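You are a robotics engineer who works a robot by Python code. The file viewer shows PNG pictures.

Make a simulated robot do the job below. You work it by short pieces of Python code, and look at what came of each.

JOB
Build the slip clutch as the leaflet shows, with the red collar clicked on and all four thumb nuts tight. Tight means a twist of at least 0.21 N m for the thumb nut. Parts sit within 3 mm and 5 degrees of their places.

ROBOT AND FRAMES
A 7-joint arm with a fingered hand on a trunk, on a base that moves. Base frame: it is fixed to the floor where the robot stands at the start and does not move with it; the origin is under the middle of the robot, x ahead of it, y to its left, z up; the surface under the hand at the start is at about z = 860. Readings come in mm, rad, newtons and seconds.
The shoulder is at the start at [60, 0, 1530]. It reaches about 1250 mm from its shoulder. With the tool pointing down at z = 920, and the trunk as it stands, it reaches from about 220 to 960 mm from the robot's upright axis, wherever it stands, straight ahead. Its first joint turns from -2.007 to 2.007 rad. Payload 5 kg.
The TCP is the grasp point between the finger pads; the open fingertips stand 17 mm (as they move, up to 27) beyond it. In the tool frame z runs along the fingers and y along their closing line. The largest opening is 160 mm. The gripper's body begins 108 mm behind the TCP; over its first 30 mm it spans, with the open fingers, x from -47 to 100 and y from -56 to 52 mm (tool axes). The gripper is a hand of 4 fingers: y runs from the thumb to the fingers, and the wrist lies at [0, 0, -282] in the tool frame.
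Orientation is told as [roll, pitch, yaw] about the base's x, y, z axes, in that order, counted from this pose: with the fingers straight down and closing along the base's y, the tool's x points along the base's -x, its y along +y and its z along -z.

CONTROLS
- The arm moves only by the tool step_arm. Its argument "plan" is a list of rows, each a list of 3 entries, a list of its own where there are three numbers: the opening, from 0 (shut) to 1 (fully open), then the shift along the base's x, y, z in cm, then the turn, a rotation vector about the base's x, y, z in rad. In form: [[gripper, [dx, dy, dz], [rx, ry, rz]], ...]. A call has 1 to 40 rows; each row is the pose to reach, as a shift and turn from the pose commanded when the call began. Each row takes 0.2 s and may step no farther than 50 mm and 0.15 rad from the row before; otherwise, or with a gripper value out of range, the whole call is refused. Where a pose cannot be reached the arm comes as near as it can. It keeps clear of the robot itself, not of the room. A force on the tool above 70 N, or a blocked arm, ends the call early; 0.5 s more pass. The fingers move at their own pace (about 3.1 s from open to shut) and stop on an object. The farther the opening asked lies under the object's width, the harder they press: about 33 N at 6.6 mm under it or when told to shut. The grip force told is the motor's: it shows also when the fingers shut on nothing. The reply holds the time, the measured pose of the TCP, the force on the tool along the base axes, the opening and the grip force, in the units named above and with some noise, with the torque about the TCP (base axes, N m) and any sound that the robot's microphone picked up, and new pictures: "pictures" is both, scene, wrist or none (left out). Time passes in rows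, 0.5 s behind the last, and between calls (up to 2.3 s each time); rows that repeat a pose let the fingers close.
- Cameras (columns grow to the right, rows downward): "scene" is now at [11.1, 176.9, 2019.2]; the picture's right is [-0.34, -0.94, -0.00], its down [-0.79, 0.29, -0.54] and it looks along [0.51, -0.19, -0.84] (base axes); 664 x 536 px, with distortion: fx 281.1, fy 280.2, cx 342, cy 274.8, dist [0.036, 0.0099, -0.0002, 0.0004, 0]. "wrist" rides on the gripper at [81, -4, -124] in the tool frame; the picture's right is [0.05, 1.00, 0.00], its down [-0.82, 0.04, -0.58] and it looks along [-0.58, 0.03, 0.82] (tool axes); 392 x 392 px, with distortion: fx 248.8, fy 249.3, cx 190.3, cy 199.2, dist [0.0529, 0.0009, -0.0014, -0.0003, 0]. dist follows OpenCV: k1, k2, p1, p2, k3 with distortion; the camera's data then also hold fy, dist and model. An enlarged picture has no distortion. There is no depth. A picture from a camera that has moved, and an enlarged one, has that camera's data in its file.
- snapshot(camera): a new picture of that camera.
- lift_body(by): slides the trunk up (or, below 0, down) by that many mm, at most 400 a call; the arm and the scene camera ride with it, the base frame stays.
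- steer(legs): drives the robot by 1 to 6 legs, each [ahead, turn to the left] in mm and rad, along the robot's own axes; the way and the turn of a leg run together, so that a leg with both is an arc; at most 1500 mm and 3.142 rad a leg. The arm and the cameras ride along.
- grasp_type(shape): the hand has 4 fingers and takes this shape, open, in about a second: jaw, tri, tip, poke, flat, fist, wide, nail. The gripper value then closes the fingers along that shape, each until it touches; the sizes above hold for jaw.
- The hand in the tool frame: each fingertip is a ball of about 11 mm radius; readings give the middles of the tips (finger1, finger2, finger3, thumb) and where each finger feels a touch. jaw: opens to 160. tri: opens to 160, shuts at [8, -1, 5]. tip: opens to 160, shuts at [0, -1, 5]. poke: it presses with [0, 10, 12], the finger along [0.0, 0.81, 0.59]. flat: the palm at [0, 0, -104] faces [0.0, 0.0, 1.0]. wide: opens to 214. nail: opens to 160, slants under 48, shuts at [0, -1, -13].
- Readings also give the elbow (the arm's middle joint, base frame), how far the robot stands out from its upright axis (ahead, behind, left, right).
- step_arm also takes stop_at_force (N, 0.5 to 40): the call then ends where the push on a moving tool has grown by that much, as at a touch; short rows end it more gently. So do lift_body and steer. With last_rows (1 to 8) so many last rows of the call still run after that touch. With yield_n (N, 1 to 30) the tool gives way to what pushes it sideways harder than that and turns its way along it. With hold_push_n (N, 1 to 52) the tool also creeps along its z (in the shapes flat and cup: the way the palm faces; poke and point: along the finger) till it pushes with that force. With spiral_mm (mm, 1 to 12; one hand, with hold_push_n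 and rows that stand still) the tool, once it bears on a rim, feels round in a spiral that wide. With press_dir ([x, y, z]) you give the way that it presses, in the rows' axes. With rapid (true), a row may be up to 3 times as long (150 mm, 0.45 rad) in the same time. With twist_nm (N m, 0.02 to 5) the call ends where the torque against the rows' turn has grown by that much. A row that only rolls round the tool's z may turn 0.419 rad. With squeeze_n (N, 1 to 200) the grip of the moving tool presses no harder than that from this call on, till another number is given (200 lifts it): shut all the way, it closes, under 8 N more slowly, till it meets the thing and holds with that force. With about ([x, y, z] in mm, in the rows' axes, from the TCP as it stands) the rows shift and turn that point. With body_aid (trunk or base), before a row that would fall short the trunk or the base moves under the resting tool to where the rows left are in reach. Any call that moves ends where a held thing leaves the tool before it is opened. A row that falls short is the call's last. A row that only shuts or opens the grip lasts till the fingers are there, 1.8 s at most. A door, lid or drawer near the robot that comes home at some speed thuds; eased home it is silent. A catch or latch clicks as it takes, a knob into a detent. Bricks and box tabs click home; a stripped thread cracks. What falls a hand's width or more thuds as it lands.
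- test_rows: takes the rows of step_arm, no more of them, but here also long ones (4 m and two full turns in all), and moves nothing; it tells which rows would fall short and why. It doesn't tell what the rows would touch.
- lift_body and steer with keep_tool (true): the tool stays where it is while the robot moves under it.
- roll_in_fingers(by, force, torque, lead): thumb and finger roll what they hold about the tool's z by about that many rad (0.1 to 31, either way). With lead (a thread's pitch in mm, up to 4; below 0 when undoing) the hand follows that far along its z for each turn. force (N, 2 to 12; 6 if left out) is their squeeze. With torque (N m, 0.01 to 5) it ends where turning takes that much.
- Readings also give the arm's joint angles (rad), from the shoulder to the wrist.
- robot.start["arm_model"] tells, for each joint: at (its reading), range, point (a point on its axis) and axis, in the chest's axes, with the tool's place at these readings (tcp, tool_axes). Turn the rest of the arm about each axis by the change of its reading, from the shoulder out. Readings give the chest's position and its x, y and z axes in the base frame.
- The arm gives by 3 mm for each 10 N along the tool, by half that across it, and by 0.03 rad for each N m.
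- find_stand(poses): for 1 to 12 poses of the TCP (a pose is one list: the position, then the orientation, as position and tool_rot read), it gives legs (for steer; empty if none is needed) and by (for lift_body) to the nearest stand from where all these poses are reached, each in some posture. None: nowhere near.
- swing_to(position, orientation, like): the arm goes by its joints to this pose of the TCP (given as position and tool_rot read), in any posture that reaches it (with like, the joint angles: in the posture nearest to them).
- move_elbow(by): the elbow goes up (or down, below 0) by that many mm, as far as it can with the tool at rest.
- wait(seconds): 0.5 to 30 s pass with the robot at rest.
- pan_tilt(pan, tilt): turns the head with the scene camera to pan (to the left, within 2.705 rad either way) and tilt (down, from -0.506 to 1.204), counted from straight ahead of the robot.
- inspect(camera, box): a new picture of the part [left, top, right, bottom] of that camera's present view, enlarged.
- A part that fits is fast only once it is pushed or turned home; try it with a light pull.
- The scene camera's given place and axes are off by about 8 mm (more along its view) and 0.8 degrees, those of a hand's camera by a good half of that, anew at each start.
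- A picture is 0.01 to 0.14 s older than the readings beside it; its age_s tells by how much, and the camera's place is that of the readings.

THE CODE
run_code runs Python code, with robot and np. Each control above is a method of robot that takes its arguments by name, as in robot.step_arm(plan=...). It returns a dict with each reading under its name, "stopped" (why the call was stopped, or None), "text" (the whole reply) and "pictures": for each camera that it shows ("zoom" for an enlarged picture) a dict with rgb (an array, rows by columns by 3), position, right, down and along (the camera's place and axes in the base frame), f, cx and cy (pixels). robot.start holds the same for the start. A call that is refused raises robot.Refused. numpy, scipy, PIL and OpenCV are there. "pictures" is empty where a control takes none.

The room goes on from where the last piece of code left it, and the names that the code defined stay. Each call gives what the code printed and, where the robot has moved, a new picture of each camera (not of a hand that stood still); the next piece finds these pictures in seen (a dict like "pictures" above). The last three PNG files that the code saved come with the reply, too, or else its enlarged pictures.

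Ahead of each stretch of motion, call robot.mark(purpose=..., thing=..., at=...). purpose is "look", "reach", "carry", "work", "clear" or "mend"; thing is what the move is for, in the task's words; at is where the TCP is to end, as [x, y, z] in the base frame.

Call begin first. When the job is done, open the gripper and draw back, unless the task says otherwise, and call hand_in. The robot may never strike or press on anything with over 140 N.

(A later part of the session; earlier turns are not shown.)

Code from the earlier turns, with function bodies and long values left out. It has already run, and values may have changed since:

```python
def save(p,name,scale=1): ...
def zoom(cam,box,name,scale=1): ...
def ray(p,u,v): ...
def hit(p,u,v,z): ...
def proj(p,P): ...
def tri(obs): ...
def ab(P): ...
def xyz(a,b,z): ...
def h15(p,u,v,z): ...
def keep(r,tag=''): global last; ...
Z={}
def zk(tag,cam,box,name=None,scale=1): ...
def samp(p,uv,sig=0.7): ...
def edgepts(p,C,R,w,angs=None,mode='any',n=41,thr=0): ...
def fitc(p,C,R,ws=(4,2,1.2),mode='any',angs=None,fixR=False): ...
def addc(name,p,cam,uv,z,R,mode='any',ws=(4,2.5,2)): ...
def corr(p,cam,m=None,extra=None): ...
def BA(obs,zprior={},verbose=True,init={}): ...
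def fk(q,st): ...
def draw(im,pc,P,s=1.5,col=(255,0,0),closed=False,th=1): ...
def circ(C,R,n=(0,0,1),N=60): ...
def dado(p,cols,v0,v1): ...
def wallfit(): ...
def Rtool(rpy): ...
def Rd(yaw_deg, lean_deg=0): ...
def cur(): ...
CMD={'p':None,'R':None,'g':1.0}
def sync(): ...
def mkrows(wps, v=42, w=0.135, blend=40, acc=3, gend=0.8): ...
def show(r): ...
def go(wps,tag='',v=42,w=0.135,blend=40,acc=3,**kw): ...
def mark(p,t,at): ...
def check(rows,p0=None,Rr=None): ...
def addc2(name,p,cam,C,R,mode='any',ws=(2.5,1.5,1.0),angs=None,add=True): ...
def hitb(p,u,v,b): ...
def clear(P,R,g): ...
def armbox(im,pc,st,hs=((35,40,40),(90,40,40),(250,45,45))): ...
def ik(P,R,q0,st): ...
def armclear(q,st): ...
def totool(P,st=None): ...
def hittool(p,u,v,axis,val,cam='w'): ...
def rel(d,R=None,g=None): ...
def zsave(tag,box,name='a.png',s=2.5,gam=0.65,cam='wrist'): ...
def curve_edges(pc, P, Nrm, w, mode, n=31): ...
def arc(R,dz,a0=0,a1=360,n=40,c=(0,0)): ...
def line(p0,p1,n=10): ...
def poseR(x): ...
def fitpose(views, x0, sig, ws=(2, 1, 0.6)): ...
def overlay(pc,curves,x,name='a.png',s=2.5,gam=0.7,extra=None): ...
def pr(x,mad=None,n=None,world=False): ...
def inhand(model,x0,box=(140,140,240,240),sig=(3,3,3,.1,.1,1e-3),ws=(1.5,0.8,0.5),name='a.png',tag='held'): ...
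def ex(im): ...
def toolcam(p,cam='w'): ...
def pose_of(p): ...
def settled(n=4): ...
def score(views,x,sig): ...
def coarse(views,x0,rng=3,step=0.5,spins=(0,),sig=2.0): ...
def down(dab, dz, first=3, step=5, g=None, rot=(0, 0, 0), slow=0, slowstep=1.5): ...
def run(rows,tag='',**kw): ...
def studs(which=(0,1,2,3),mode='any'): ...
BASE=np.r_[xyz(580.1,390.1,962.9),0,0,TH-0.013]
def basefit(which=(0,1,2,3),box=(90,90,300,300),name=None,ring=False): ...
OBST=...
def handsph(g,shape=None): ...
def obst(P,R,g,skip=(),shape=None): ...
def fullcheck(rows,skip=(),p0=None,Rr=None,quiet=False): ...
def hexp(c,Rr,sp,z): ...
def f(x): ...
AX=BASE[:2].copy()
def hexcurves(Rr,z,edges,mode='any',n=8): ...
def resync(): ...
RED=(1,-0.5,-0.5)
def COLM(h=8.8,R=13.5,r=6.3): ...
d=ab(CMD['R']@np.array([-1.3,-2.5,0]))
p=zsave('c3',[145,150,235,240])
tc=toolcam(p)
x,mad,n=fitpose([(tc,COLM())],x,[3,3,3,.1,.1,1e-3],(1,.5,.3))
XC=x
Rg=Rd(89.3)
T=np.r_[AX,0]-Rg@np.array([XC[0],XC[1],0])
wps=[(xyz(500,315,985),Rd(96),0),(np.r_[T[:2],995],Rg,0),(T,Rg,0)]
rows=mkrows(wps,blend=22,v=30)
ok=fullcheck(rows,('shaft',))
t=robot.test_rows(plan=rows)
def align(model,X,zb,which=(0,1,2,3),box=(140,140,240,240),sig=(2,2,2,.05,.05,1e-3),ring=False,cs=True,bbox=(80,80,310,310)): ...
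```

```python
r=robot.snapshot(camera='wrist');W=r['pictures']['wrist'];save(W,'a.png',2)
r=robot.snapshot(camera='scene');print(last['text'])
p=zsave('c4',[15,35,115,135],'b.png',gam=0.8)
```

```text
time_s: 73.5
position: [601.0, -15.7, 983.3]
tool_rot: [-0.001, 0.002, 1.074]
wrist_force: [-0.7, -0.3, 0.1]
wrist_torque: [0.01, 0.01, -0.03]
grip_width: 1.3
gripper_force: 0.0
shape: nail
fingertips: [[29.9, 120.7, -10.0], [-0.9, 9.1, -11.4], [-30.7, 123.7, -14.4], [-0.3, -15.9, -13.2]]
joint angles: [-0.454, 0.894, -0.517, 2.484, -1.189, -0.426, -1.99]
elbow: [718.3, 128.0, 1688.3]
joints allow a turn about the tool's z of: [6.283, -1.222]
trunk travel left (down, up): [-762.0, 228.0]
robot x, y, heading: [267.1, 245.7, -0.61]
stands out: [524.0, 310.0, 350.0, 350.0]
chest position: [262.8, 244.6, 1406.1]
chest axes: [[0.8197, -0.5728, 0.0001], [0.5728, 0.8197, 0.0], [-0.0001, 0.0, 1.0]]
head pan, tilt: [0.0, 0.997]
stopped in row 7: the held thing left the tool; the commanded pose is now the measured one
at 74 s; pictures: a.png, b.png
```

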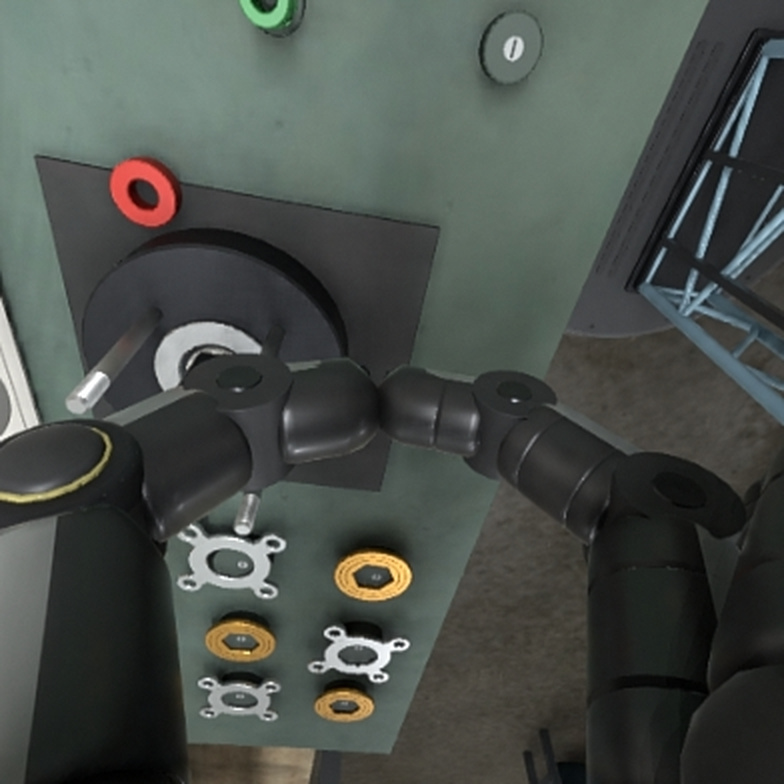

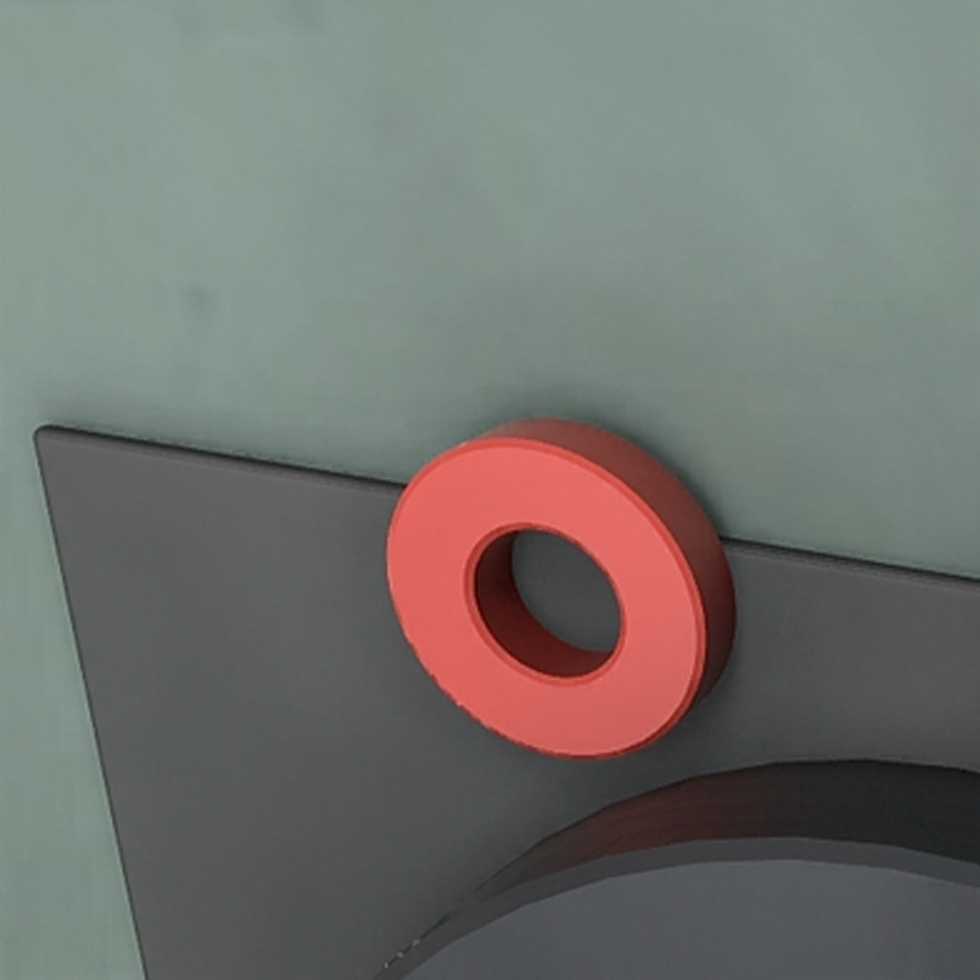

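```python
p=Z['c4'];pc=corr(p,'w');Ph,Rh=pose_of(p)
C0=hit(pc,547/2.5,597/2.5,871.4);va=np.degrees(np.arctan2(*(pc['position']-C0)[[1,0]]))
MOD=[(*arc(13.5,-8.8,va-60,va+60,24),RED),(*arc(13.5,0,va+110,va+250,30),RED)]
x,mad,n=fitpose([(pc,MOD)],np.r_[C0,0,0,0],[3,3,1,.03,.03,1e-3],(1.5,.8,.4));pr(x,mad,n,True);overlay(pc,MOD,x);COL=x[:3]
print('dist to axis',np.linalg.norm(COL[:2]-AX),'mat corner',ab(hit(pc,36/2.5,432/2.5,862)),ab(hit(pc,900/2.5,570/2.5,862)))
w=corr(W,'w');print(ab(hit(w,438/2,228/2,862)))
for yaw in(95,100,105,110,115):
  for lean in(0,4):
    R=Rd(yaw,lean);P=np.r_[COL[:2],861]+R@np.array([0,2.5,0]);print(yaw,lean,obst(P,R,0.23),obst(P,R,0.23,('st1',)),obst(P,R,0.14,('st1','st2')),np.round(clear(P,R,0.23)),(R.T@(xyz(*OBST['st1'][:2],963)-P)).round(0))
```

```text
c [613.51 313.02 871.65] tilt [-0.  -0.5] spin 34.0 mad 0.025 54
dist to axis 84.00768933170441 mat corner [660.372 307.894 862.   ] [585.184 308.233 862.   ]
[481.724 309.486 862.   ]
95 0 (0.5846630354541578, 'base') (0.5846630354541578, 'base') (0.5846630354541578, 'base') [ 31. 350. -13.] [ -49.   -1. -102.]
95 4 (3.305346217837645, 'base') (3.305346217837645, 'base') (3.305346217837645, 'base') [ 30. 349. -15.] [-56.  -1. -98.]
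100 0 (4.932104349576683, 'base') (4.932104349576683, 'base') (4.932104349576683, 'base') [ 31. 350. -13.] [ -49.   -5. -102.]
100 4 (6.965032748358283, 'base') (6.965032748358283, 'base') (6.247684789205167, 'base') [ 31. 350. -15.] [-56.  -5. -98.]
105 0 (8.325664814272422, 'st1') (8.760092211596628, 'base') (7.4430391268294755, 'base') [ 32. 351. -13.] [ -48.  -10. -102.]
105 4 (7.2990396758368625, 'sp1') (7.2990396758368625, 'sp1') (7.2990396758368625, 'sp1') [ 31. 351. -15.] [-55. -10. -98.]
110 0 (2.7219499975218255, 'sp1') (2.7219499975218255, 'sp1') (2.7219499975218255, 'sp1') [ 34. 353. -13.] [ -47.  -14. -102.]
110 4 (1.7204402472291527, 'sp1') (1.7204402472291527, 'sp1') (1.7204402472291527, 'sp1') [ 32. 350. -15.] [-54. -14. -98.]
115 0 (-5.329643103387973, 'sp1') (-5.329643103387973, 'sp1') (-5.329643103387973, 'sp1') [ 35. 353. -13.] [ -46.  -18. -102.]
115 4 (-6.312805837530281, 'sp1') (-6.312805837530281, 'sp1') (-6.312805837530281, 'sp1') [ 34. 349. -15.] [-53. -18. -99.]
at 74 s; pictures: a.png
```

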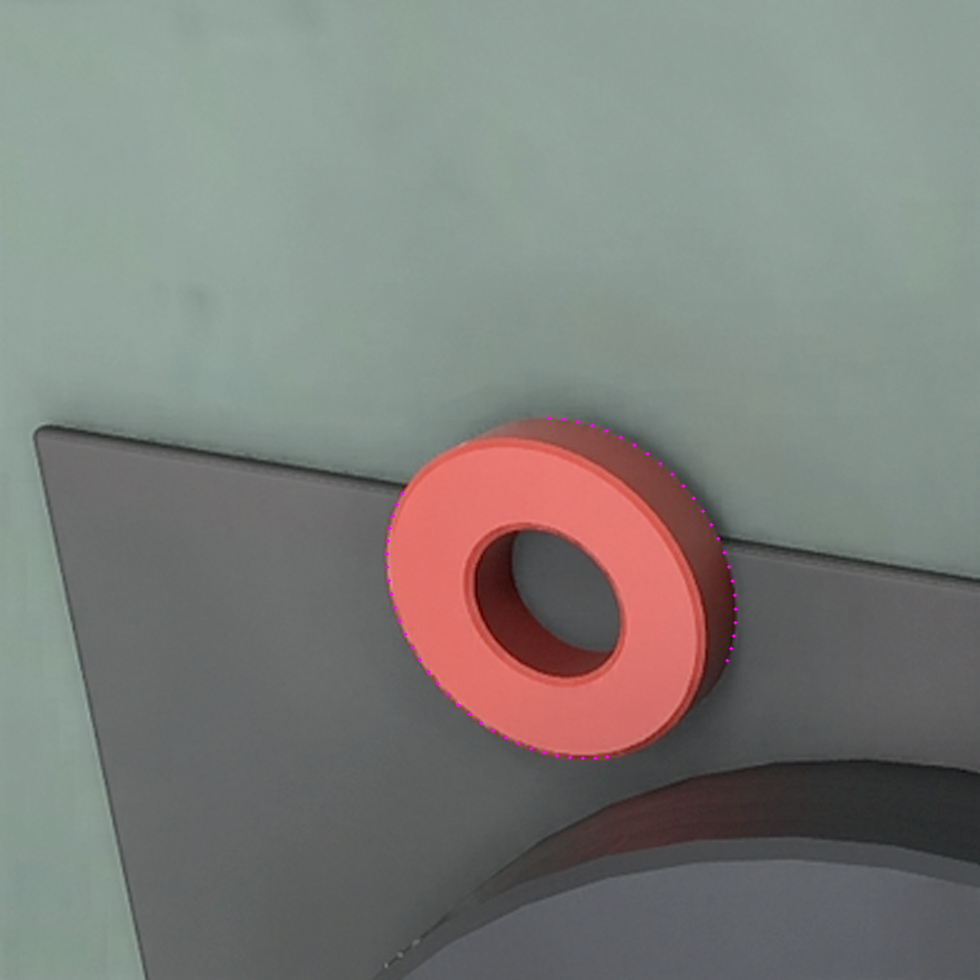

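```python
Rg=Rd(104,0);CG=np.r_[COL[:2],0]+Rg@np.array([0,2,0])
wps=[(xyz(590,310,955),Rg,0.24),(np.r_[CG[:2],915],Rg,0.24),(np.r_[CG[:2],885],Rg,0.24)]
rows=mkrows(wps,blend=20,v=24);ok=fullcheck(rows);t=robot.test_rows(plan=rows);print(t['text'])
if ok>5 and t['text'].startswith('every'):
    mark('mend','red collar',wps[-1][0]);r=run(rows,'col_pre2')
    p=zsave('c5',[145,125,245,225]);tc=toolcam(p);Ph,Rh=pose_of(p)
    x=coarse([(tc,COLM())],np.r_[Rh.T@(COL-Ph),0,0,0],rng=3);x,mad,n=fitpose([(tc,COLM())],x,[3,3,1,.01,.01,1e-3],(1,.5,.3));pr(x,mad,n);overlay(tc,COLM(),x)
```

```text
rows 9 nearest part 10 base (row 8) leaflet/wall/table [ 43. 351.  11.]
every row is in reach
fingertips at the last pose, as now bent (base frame): [[558.0, -69.0, 897.0], [675.0, -79.0, 896.0], [576.0, -12.0, 900.0], [694.0, -86.0, 898.0]]
t 76.1 stop: None | ab [612.3 313.5 885.5] yaw 104.0 zaxis [-0.002 -0.003 -1.   ] F [-0.9 -0.1  0.1] T [-0.01  0.01 -0.02] w 37.1 gf 0.1 q [-0.35  1.1  -0.43  2.16 -1.38 -0.38 -1.9 ] elbow [ 588.  481. 1597.]
    fingertips: [[29.6, 125.4, -14.7], [-0.5, 29.1, -12.1], [-30.1, 124.4, -15.2], [-0.5, -31.8, -13.7]]
    joints allow a turn about the tool's z of: [6.283, -1.222]
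c [-0.52 -2.23 11.99] tilt [ 0.  -0.2] spin -0.0 mad 0.024 48
at 76 s; pictures: scene, wrist, a.png
```

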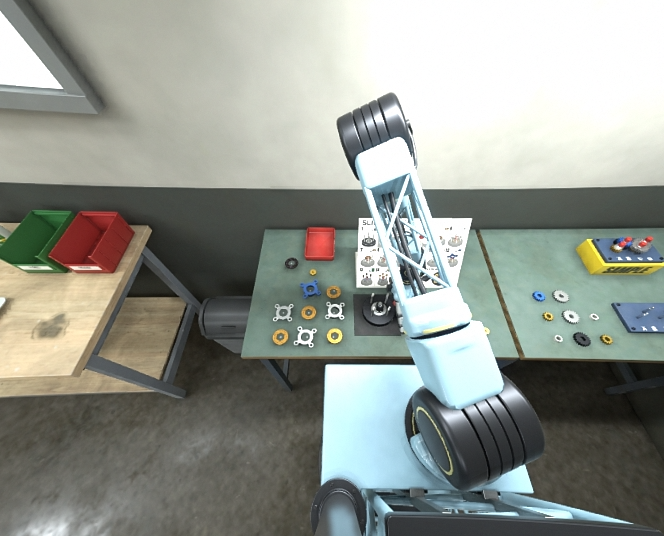

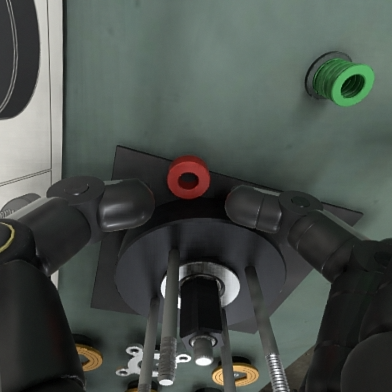

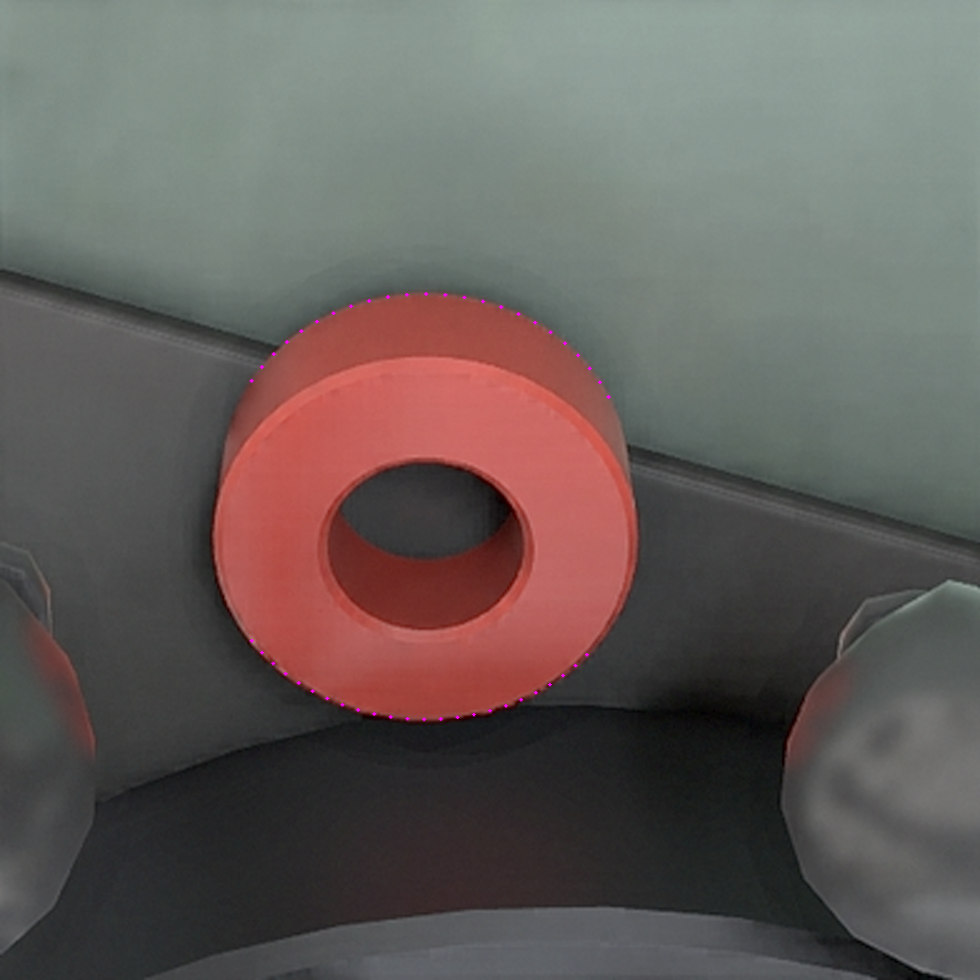

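```python
d=ab(CMD['R']@np.array([-0.4,0,0]))
mark('mend','red collar',np.r_[CG[:2],862])
r=run(down(d[:2],28,first=5,step=5,slow=9,slowstep=2,g=0.23),'col_down2',stop_at_force=3)
if r['position'][2]<866:
    r=run([[0,[0,0,0],[0,0,0]]],'col_shut2',squeeze_n=6,hold_push_n=4)
    p=zsave('c6',[145,150,235,240],'b.png');tc=toolcam(p)
    x=coarse([(tc,COLM())],[0,-2,-11,0,0,0],rng=2.5);x,mad,n=fitpose([(tc,COLM())],x,[3,3,3,.1,.1,1e-3],(1,.5,.3));pr(x,mad,n)
    r=run([[0,[0,0,z],[0,0,0]] for z in(0.5,1.3,2.1,2.9,3.7)],'col_lift2')
    p=zsave('c7',[145,150,235,240]);tc=toolcam(p)
    x,mad,n=fitpose([(tc,COLM())],x,[3,3,3,.1,.1,1e-3],(1,.5,.3));pr(x,mad,n);overlay(tc,COLM(),x);XC=x
```

```text
t 78.3 stop: stopped in row 8: the force on the tool changed by as much as was asked; the commanded pose now lies on the row's line, as far along as the tool got | ab [609.2 313.6 861.5] yaw 104.0 zaxis [-0.002 -0.005 -1.   ] F [ 0.9 -0.1  1. ] T [ 0.03  0.03 -0.02] w 36.5 gf 0.1 q [-0.35  1.16 -0.42  2.13 -1.31 -0.4  -1.95] elbow [ 593.  485. 1571.]
    fingertips: [[29.6, 125.4, -14.7], [-0.4, 28.7, -11.4], [-30.1, 124.4, -15.2], [0.1, -31.1, -13.6]]
    touch: [-, [-3.6, 21.8, -0.6], -, -]
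    joints allow a turn about the tool's z of: [6.283, -1.222]
    stopped in row 8: the force on the tool changed by as much as was asked; the commanded pose now lies on the row's line, as far along as the tool got
t 79.4 stop: None | ab [611.4 313.6 860.3] yaw 104.0 zaxis [-0.001 -0.002 -1.   ] F [1.6 0.6 2.5] T [ 0.04 -0.1   0.03] w 24.2 gf 6.2 q [-0.35  1.16 -0.42  2.13 -1.3  -0.4  -1.95] elbow [ 593.  485. 1571.]
    fingertips: [[30.1, 124.3, -14.4], [-0.1, 19.8, -12.5], [-30.7, 124.0, -13.3], [-0.3, -27.6, -14.0]]
    touch: [-, [0.0, 10.8, -11.7], -, [-0.3, -21.3, -6.9]]
    joints allow a turn about the tool's z of: [6.283, -1.222]
c [  0.26  -3.41 -11.72] tilt [-0.2 -0.6] spin 0.0 mad 0.013 48
t 80.8 stop: None | ab [611.3 311.4 897.3] yaw 104.0 zaxis [-0.002 -0.005 -1.   ] F [-0.1 -0.1 -1.1] T [-0.02 -0.03  0.03] w 21.0 gf 6.1 q [-0.35  1.08 -0.43  2.17 -1.41 -0.38 -1.87] elbow [ 582.  479. 1610.]
    fingertips: [[29.5, 99.0, 3.2], [-0.3, 18.7, -11.9], [-29.7, 100.0, 3.5], [-1.1, -25.4, -14.0]]
    touch: [-, [-0.2, 11.5, -10.8], -, [1.3, -16.0, -9.6]]
    joints allow a turn about the tool's z of: [6.283, -1.222]
c [  0.53  -3.34 -11.58] tilt [-1.6 -0.4] spin 0.0 mad 0.012 48
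at 81 s; pictures: scene, wrist, b.png, a.png
```

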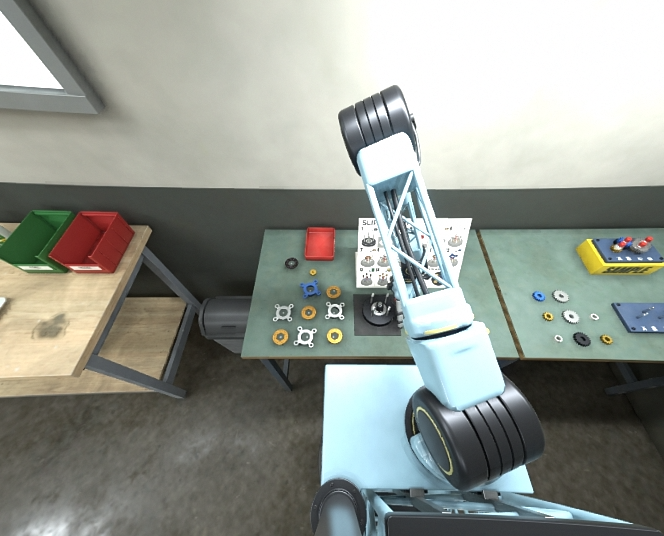

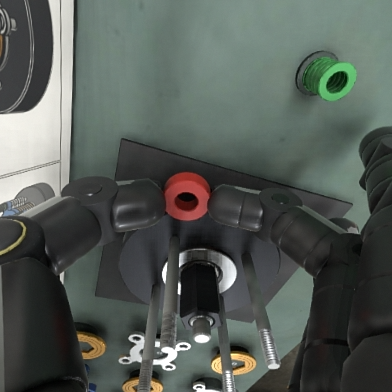

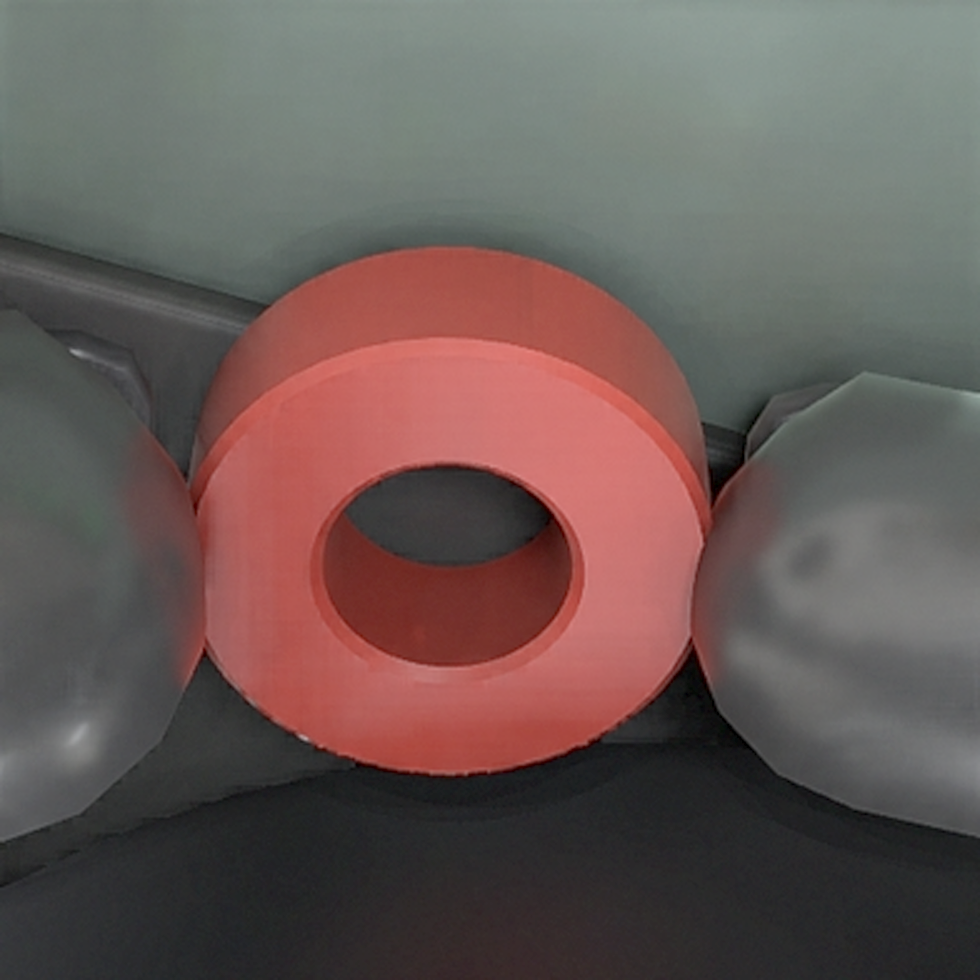

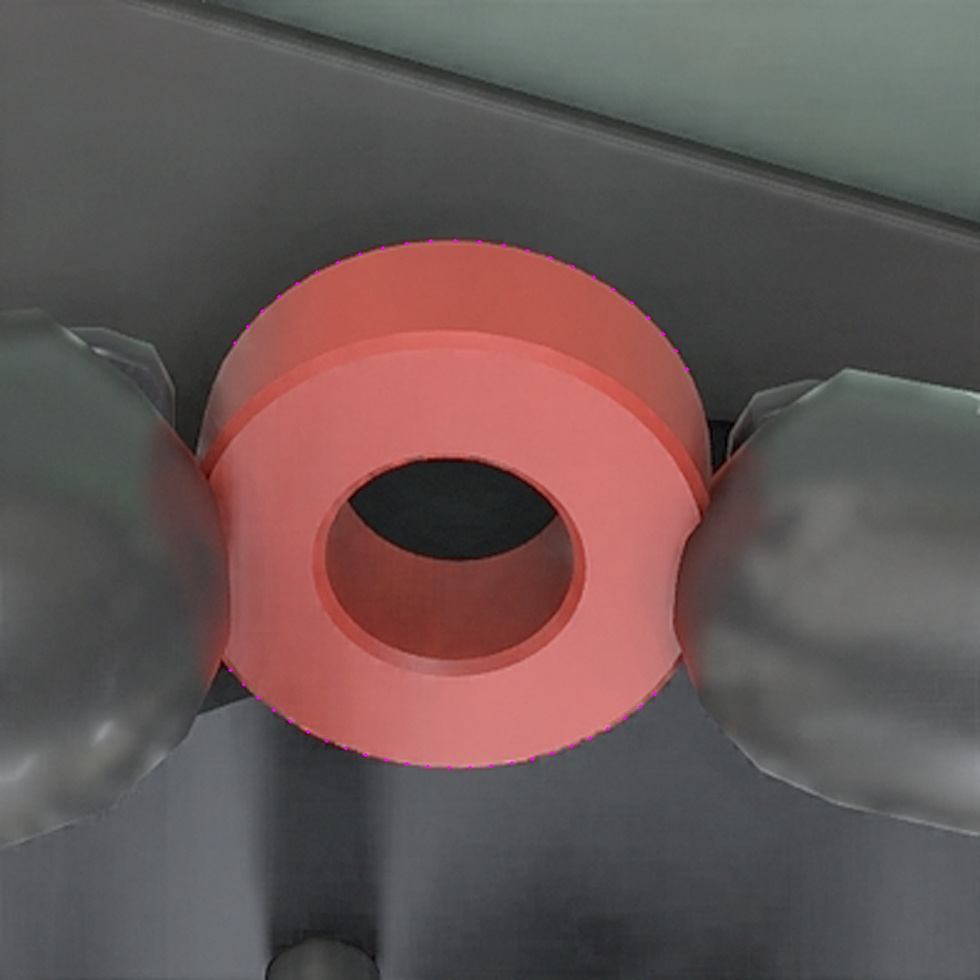

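```python
resync()
Rg=Rd(89.3);T=np.r_[AX,0]-Rg@np.array([XC[0],XC[1],0]);T[2]=943
a0=ab(CMD['p'])
wps=[(xyz(a0[0]-6,a0[1],988),Rd(100),0),(np.r_[T[:2],988],Rg,0),(T,Rg,0)]
rows=mkrows(wps,blend=22,v=24);ok=fullcheck(rows,('shaft',));t=robot.test_rows(plan=rows);print(t['text'])
if ok>6 and t['text'].startswith('every'):
    mark('carry','red collar',T);r=run(rows,'col_carry2')
    if not r['stopped']: XC,off,axs,sp=align(COLM(),XC,9.4,box=(145,150,235,240))
```

```text
rows 11 nearest part 12 st0 (row 10) leaflet/wall/table [ 53. 351.  31.]
every row is in reach
fingertips at the last pose, as now bent (base frame): [[599.0, 35.0, 940.0], [682.0, 14.0, 955.0], [632.0, 85.0, 940.0], [719.0, -12.0, 957.0]]
t 83.4 stop: None | ab [576.4 392.2 942.3] yaw 89.8 zaxis [ 0.004  0.007 -1.   ] F [0.1 0.1 0.5] T [-0.01 -0.03 -0.01] w 21.0 gf 6.0 q [-0.49  0.96 -0.4   2.3  -1.36 -0.34 -1.56] elbow [ 532.  530. 1662.]
    fingertips: [[29.5, 99.0, 3.2], [-0.3, 18.7, -11.9], [-29.7, 100.0, 3.5], [-1.1, -25.4, -14.0]]
    touch: [-, [0.1, 10.8, -11.4], -, [0.8, -15.9, -9.7]]
    joints allow a turn about the tool's z of: [6.283, -1.571]
c [  0.4   -3.42 -11.4 ] tilt [-1.9 -0.4] spin -0.0 mad 0.014 48
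c [583.19 390.09 962.83] tilt [-0.  0.] spin -0.8 mad 0.055 92
bottom off [-0.99  1.51] z 945.0 axis [-0.029  0.013 -0.999] spin vs base -89.65
at 83 s; pictures: scene, wrist, a.png, b.png
```

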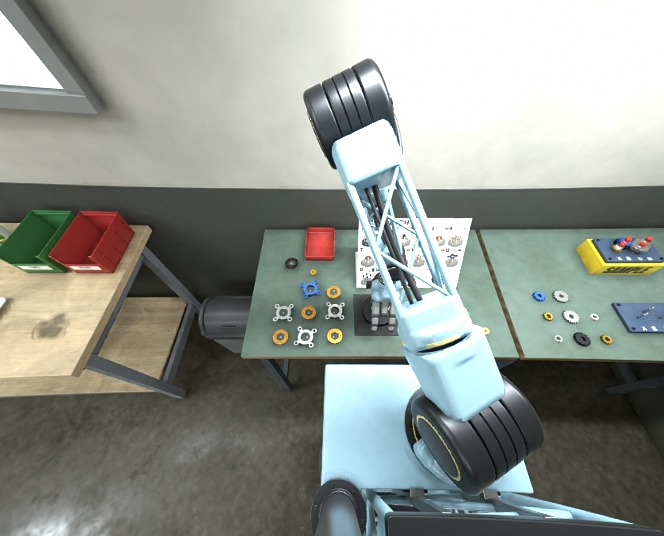

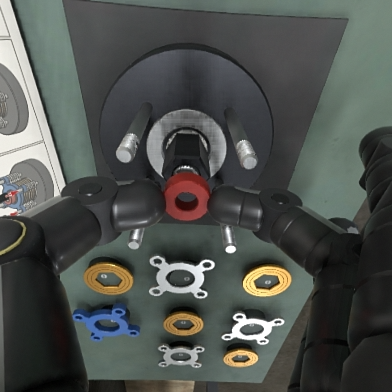

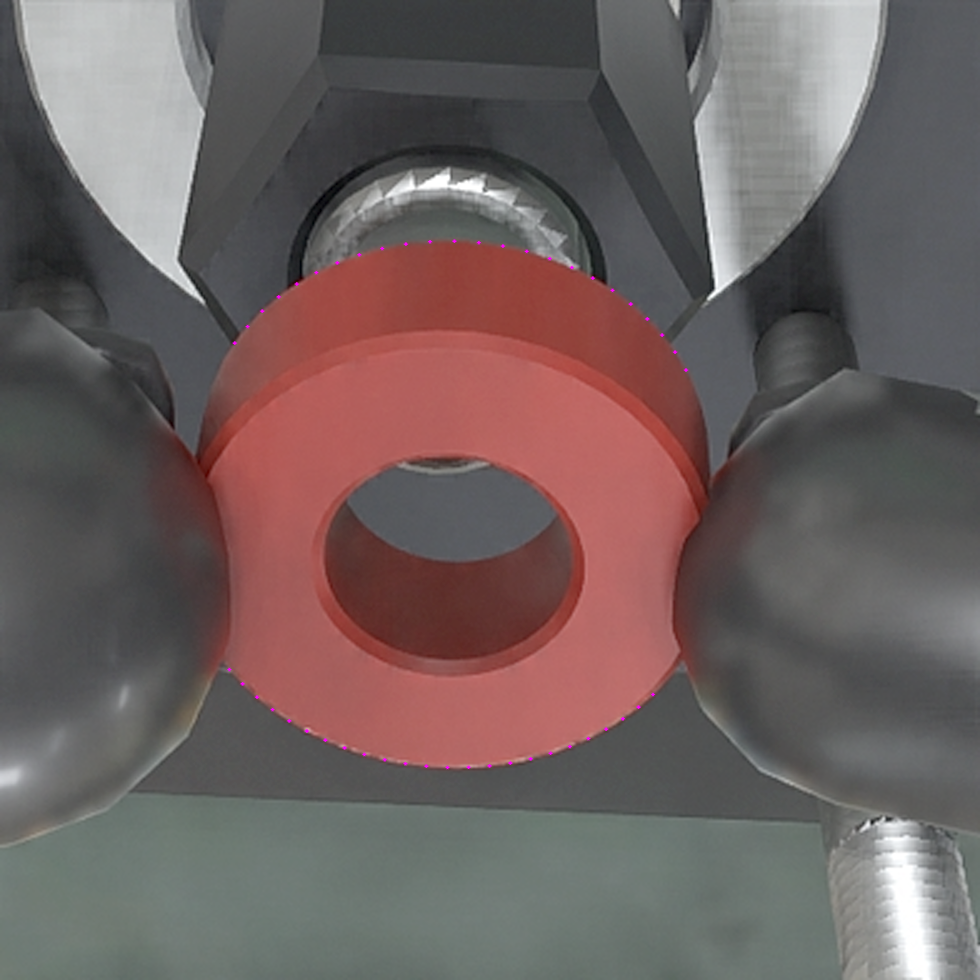

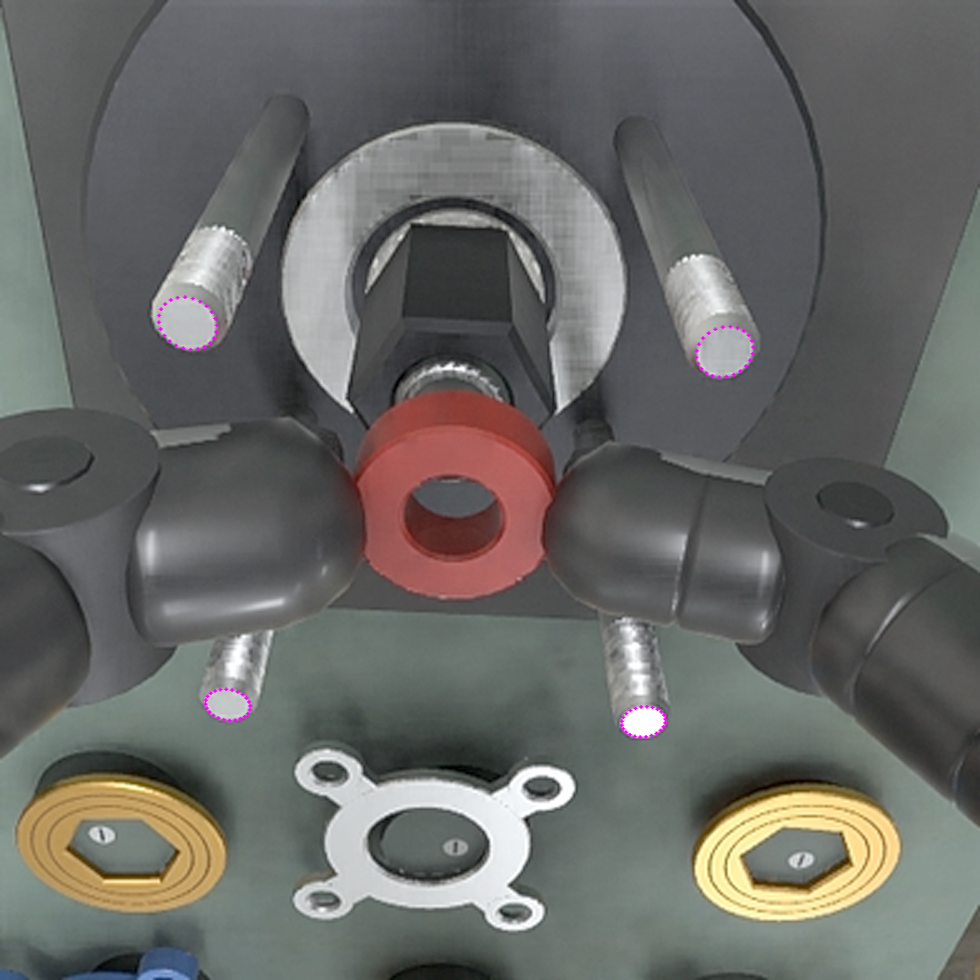

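```python
mark('carry','red collar',CMD['p']-[0,0,15])
r=run(down((1.0,-1.5),17,first=2,step=2),'col_down3',stop_at_force=4)
XC,off,axs,sp=align(COLM(),XC,9.4,box=(145,150,235,240))
```

```text
t 85.8 stop: stopped in row 9: the force on the tool changed by as much as was asked; the commanded pose now lies on the row's line, as far along as the tool got | ab [576.2 391.9 929.3] yaw 89.8 zaxis [ 0.004  0.007 -1.   ] F [0.9 1.  0.9] T [-0.02 -0.01  0.  ] w 20.9 gf 6.0 q [-0.5   1.   -0.41  2.28 -1.3  -0.36 -1.6 ] elbow [ 537.  539. 1648.]
    fingertips: [[29.5, 99.0, 3.2], [-0.3, 18.7, -11.9], [-29.7, 100.0, 3.5], [-1.1, -25.4, -14.0]]
    touch: [-, [-1.1, 10.8, -11.6], -, [1.0, -16.4, -11.1]]
    joints allow a turn about the tool's z of: [6.283, -1.571]
    heard: snap
    stopped in row 9: the force on the tool changed by as much as was asked; the commanded pose now lies on the row's line, as far along as the tool got
c [  0.25  -3.43 -11.45] tilt [-0.4  0.4] spin 0.0 mad 0.012 48
c [580.4  391.82 962.63] tilt [-0.  0.] spin -0.6 mad 0.043 90
bottom off [-0.14  0.  ] z 931.0 axis [-0.004  0.001 -1.   ] spin vs base -89.58
at 86 s; pictures: scene, wrist, a.png, b.png
```

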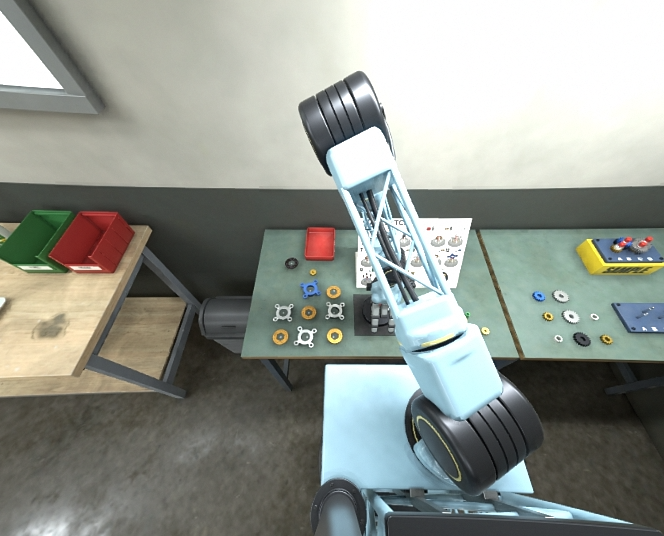

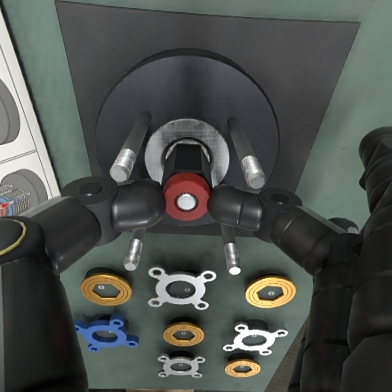

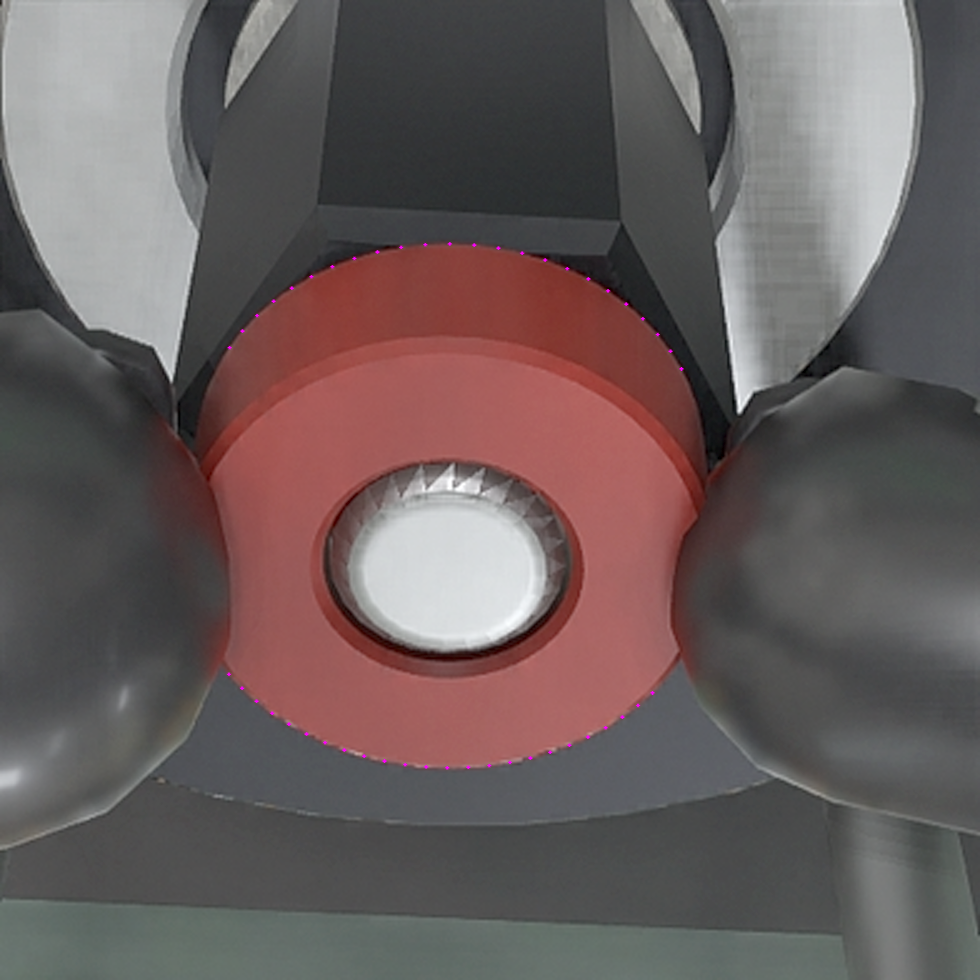

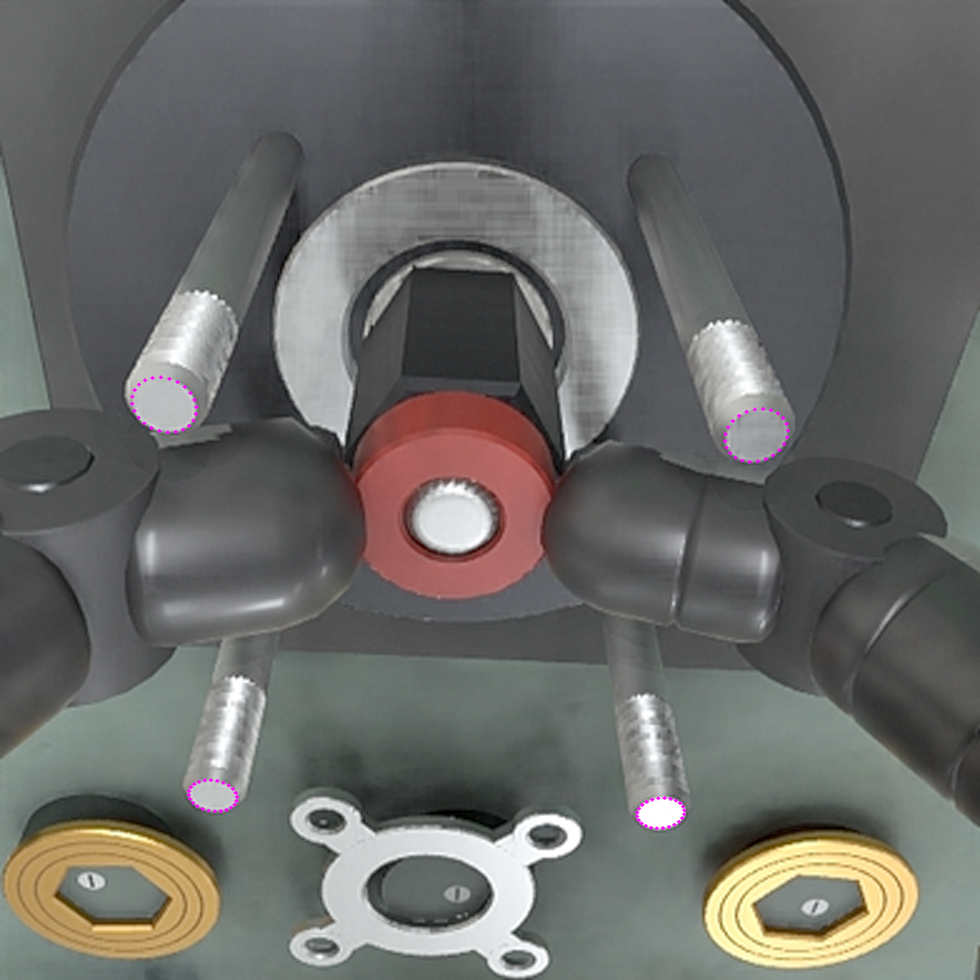

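```python
mark('work','red collar',CMD['p'])
r=run([[0,[0,0,-0.1*k],[0,0,0]] for k in range(1,6)],'col_press',stop_at_force=10,squeeze_n=10)
XC,off,axs,sp=align(COLM(),XC,9.4,box=(145,150,235,240),cs=False)
r=run([[0,[0,0,0.1*k],[0,0,0]] for k in range(1,4)]+[[0,[0,0,0.3],[0,0,0]]]*2,'col_pull')
XC,off,axs,sp=align(COLM(),XC,9.4,box=(145,150,235,240))
```

```text
t 87.2 stop: None | ab [578. 392. 927.] yaw 89.4 zaxis [ 0.006  0.007 -1.   ] F [3.2 2.1 9.3] T [-0.01 -0.06  0.06] w 21.3 gf 9.7 q [-0.51  1.   -0.42  2.28 -1.29 -0.37 -1.6 ] elbow [ 536.  539. 1643.]
    fingertips: [[30.0, 94.9, 5.2], [0.8, 19.1, -12.7], [-29.6, 94.9, 4.7], [0.3, -25.0, -14.7]]
    touch: [-, [-1.0, 11.8, -11.9], -, [1.0, -16.1, -12.0]]
    joints allow a turn about the tool's z of: [6.283, -1.571]
c [ -1.19  -3.42 -11.11] tilt [-0.6  2.6] spin 0.0 mad 0.016 34
c [580.89 391.23 963.34] tilt [-0.  0.] spin -0.7 mad 0.054 92
bottom off [-0.12  0.84] z 928.9 axis [-0.005 -0.039 -0.999] spin vs base -89.95
t 88.2 stop: None | ab [578.9 391.8 927.7] yaw 89.3 zaxis [ 0.007  0.008 -1.   ] F [1.2 0.8 4. ] T [-0.02 -0.05  0.02] w 20.6 gf 9.8 q [-0.51  1.   -0.41  2.28 -1.3  -0.36 -1.6 ] elbow [ 536.  538. 1645.]
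    mean force: [0.78, -0.16, 3.91]
    fingertips: [[30.0, 94.9, 5.2], [-0.2, 18.9, -11.4], [-29.6, 94.9, 4.7], [0.3, -25.0, -14.7]]
    touch: [-, [-1.2, 11.1, -11.1], -, [1.1, -16.2, -10.3]]
    joints allow a turn about the tool's z of: [6.283, -1.571]
c [  0.24  -3.27 -12.18] tilt [-0.4  0.3] spin 0.0 mad 0.013 48
c [581.4  391.41 963.33] tilt [-0.  0.] spin -0.6 mad 0.054 90
bottom off [-0.12  0.06] z 930.9 axis [-0.003  0.002 -1.   ] spin vs base -90.05
at 88 s; pictures: scene, wrist, a.png, b.png
```

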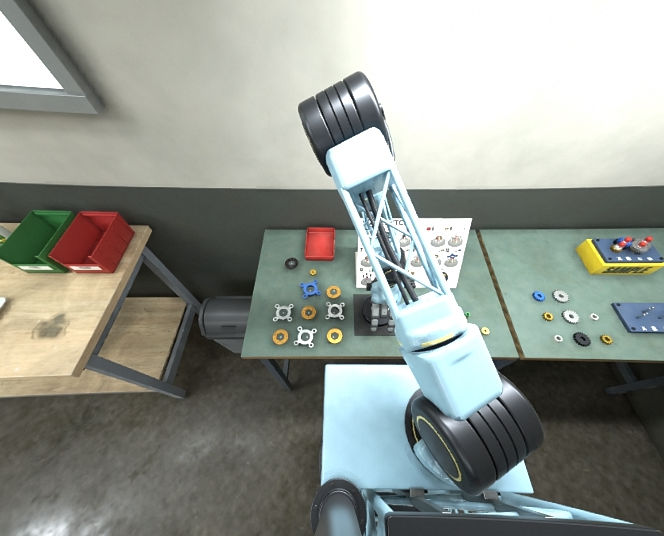

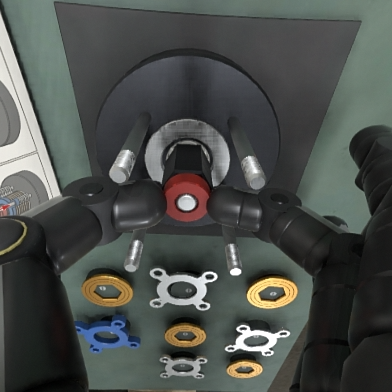

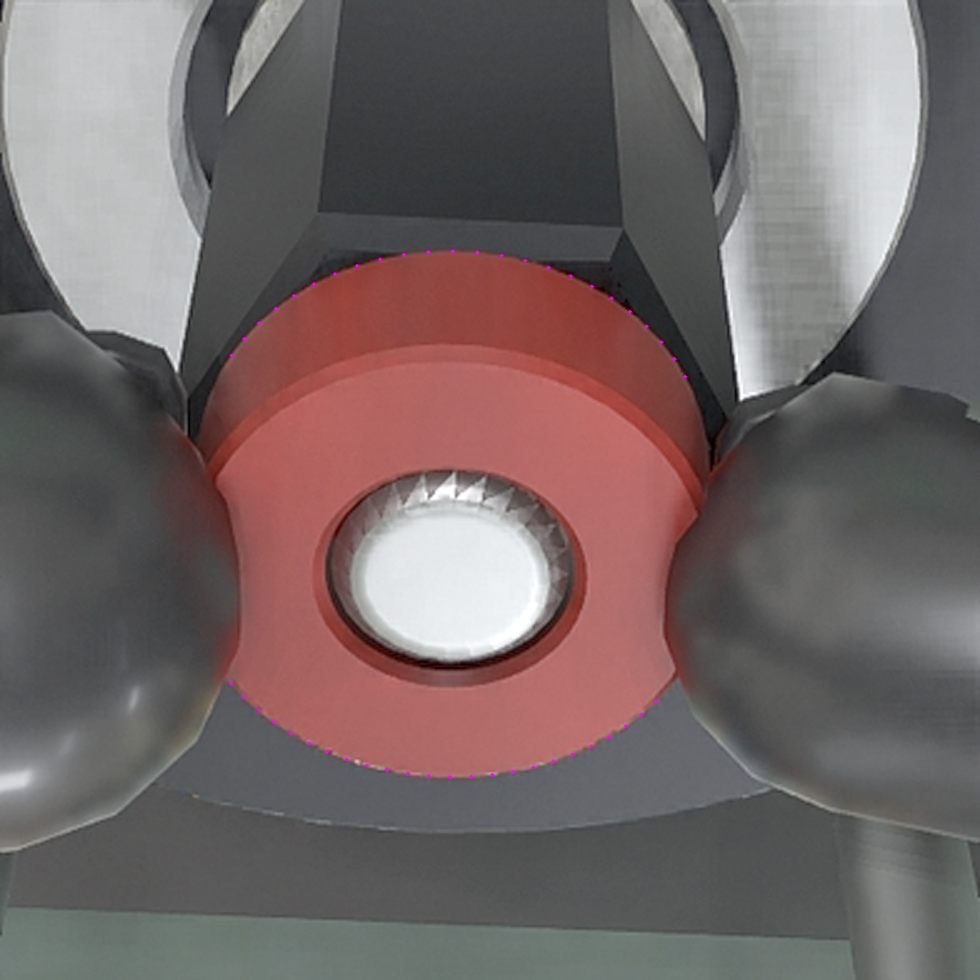

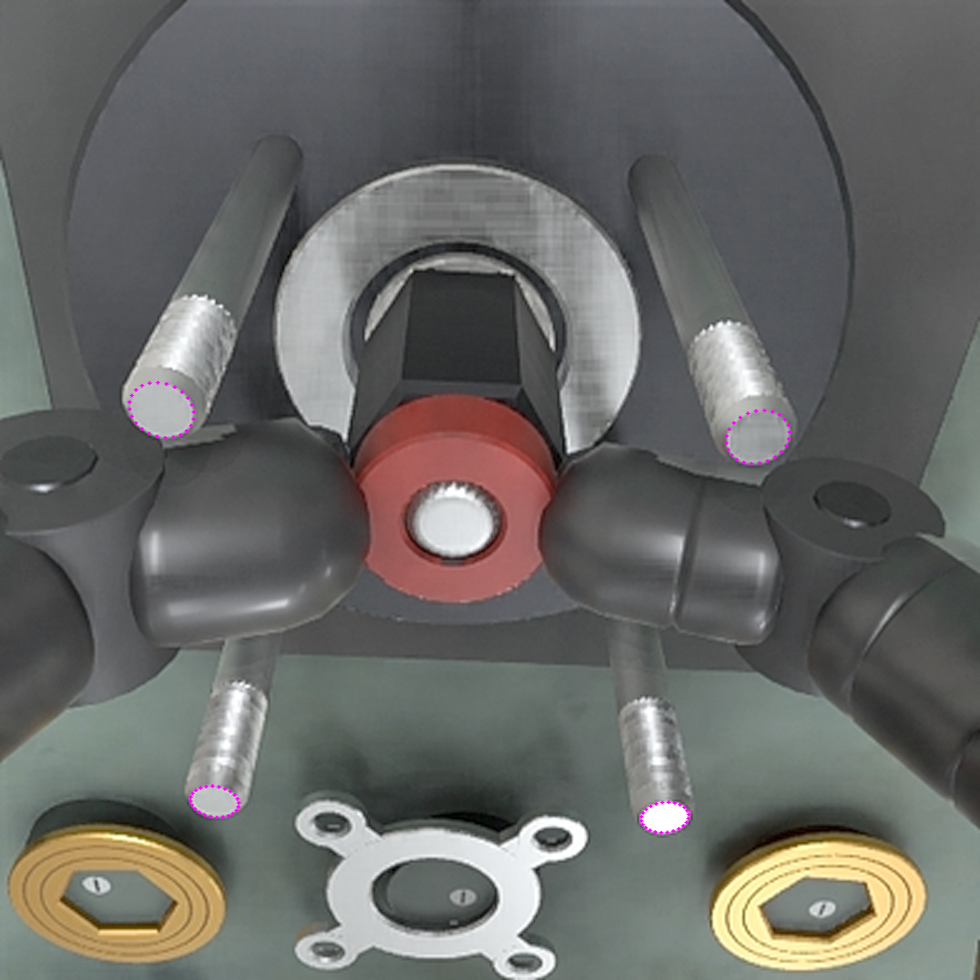

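```python
r=run([[0,[0,0,0.1*k],[0,0,0]] for k in range(1,5)]+[[0,[0,0,0.45],[0,0,0]]]*2,'col_pull2')
XC,off,axs,sp=align(COLM(),XC,9.4,box=(145,150,235,240))
```

```text
t 89.9 stop: None | ab [577.7 390.4 931.9] yaw 89.3 zaxis [ 0.005  0.008 -1.   ] F [2.7 0.3 2.3] T [-0.    0.04  0.01] w 18.7 gf 5.5 q [-0.5   0.99 -0.41  2.28 -1.31 -0.36 -1.58] elbow [ 540.  537. 1650.]
    fingertips: [[30.5, 105.5, -1.3], [0.1, 18.4, -12.0], [-29.9, 107.6, -0.6], [-0.1, -24.8, -13.3]]
    touch: [-, [-2.1, 10.2, -6.9], -, [0.0, -15.9, -7.3]]
    joints allow a turn about the tool's z of: [6.283, -1.571]
c [  1.15  -3.67 -11.04] tilt [-1.1 -0.7] spin 0.0 mad 0.028 37
c [581.32 390.5  964.06] tilt [-0.  0.] spin -0.6 mad 0.048 92
bottom off [-0.21 -1.63] z 934.1 axis [-0.016  0.019 -1.   ] spin vs base -90.05
at 90 s; pictures: scene, wrist, a.png, b.png
```

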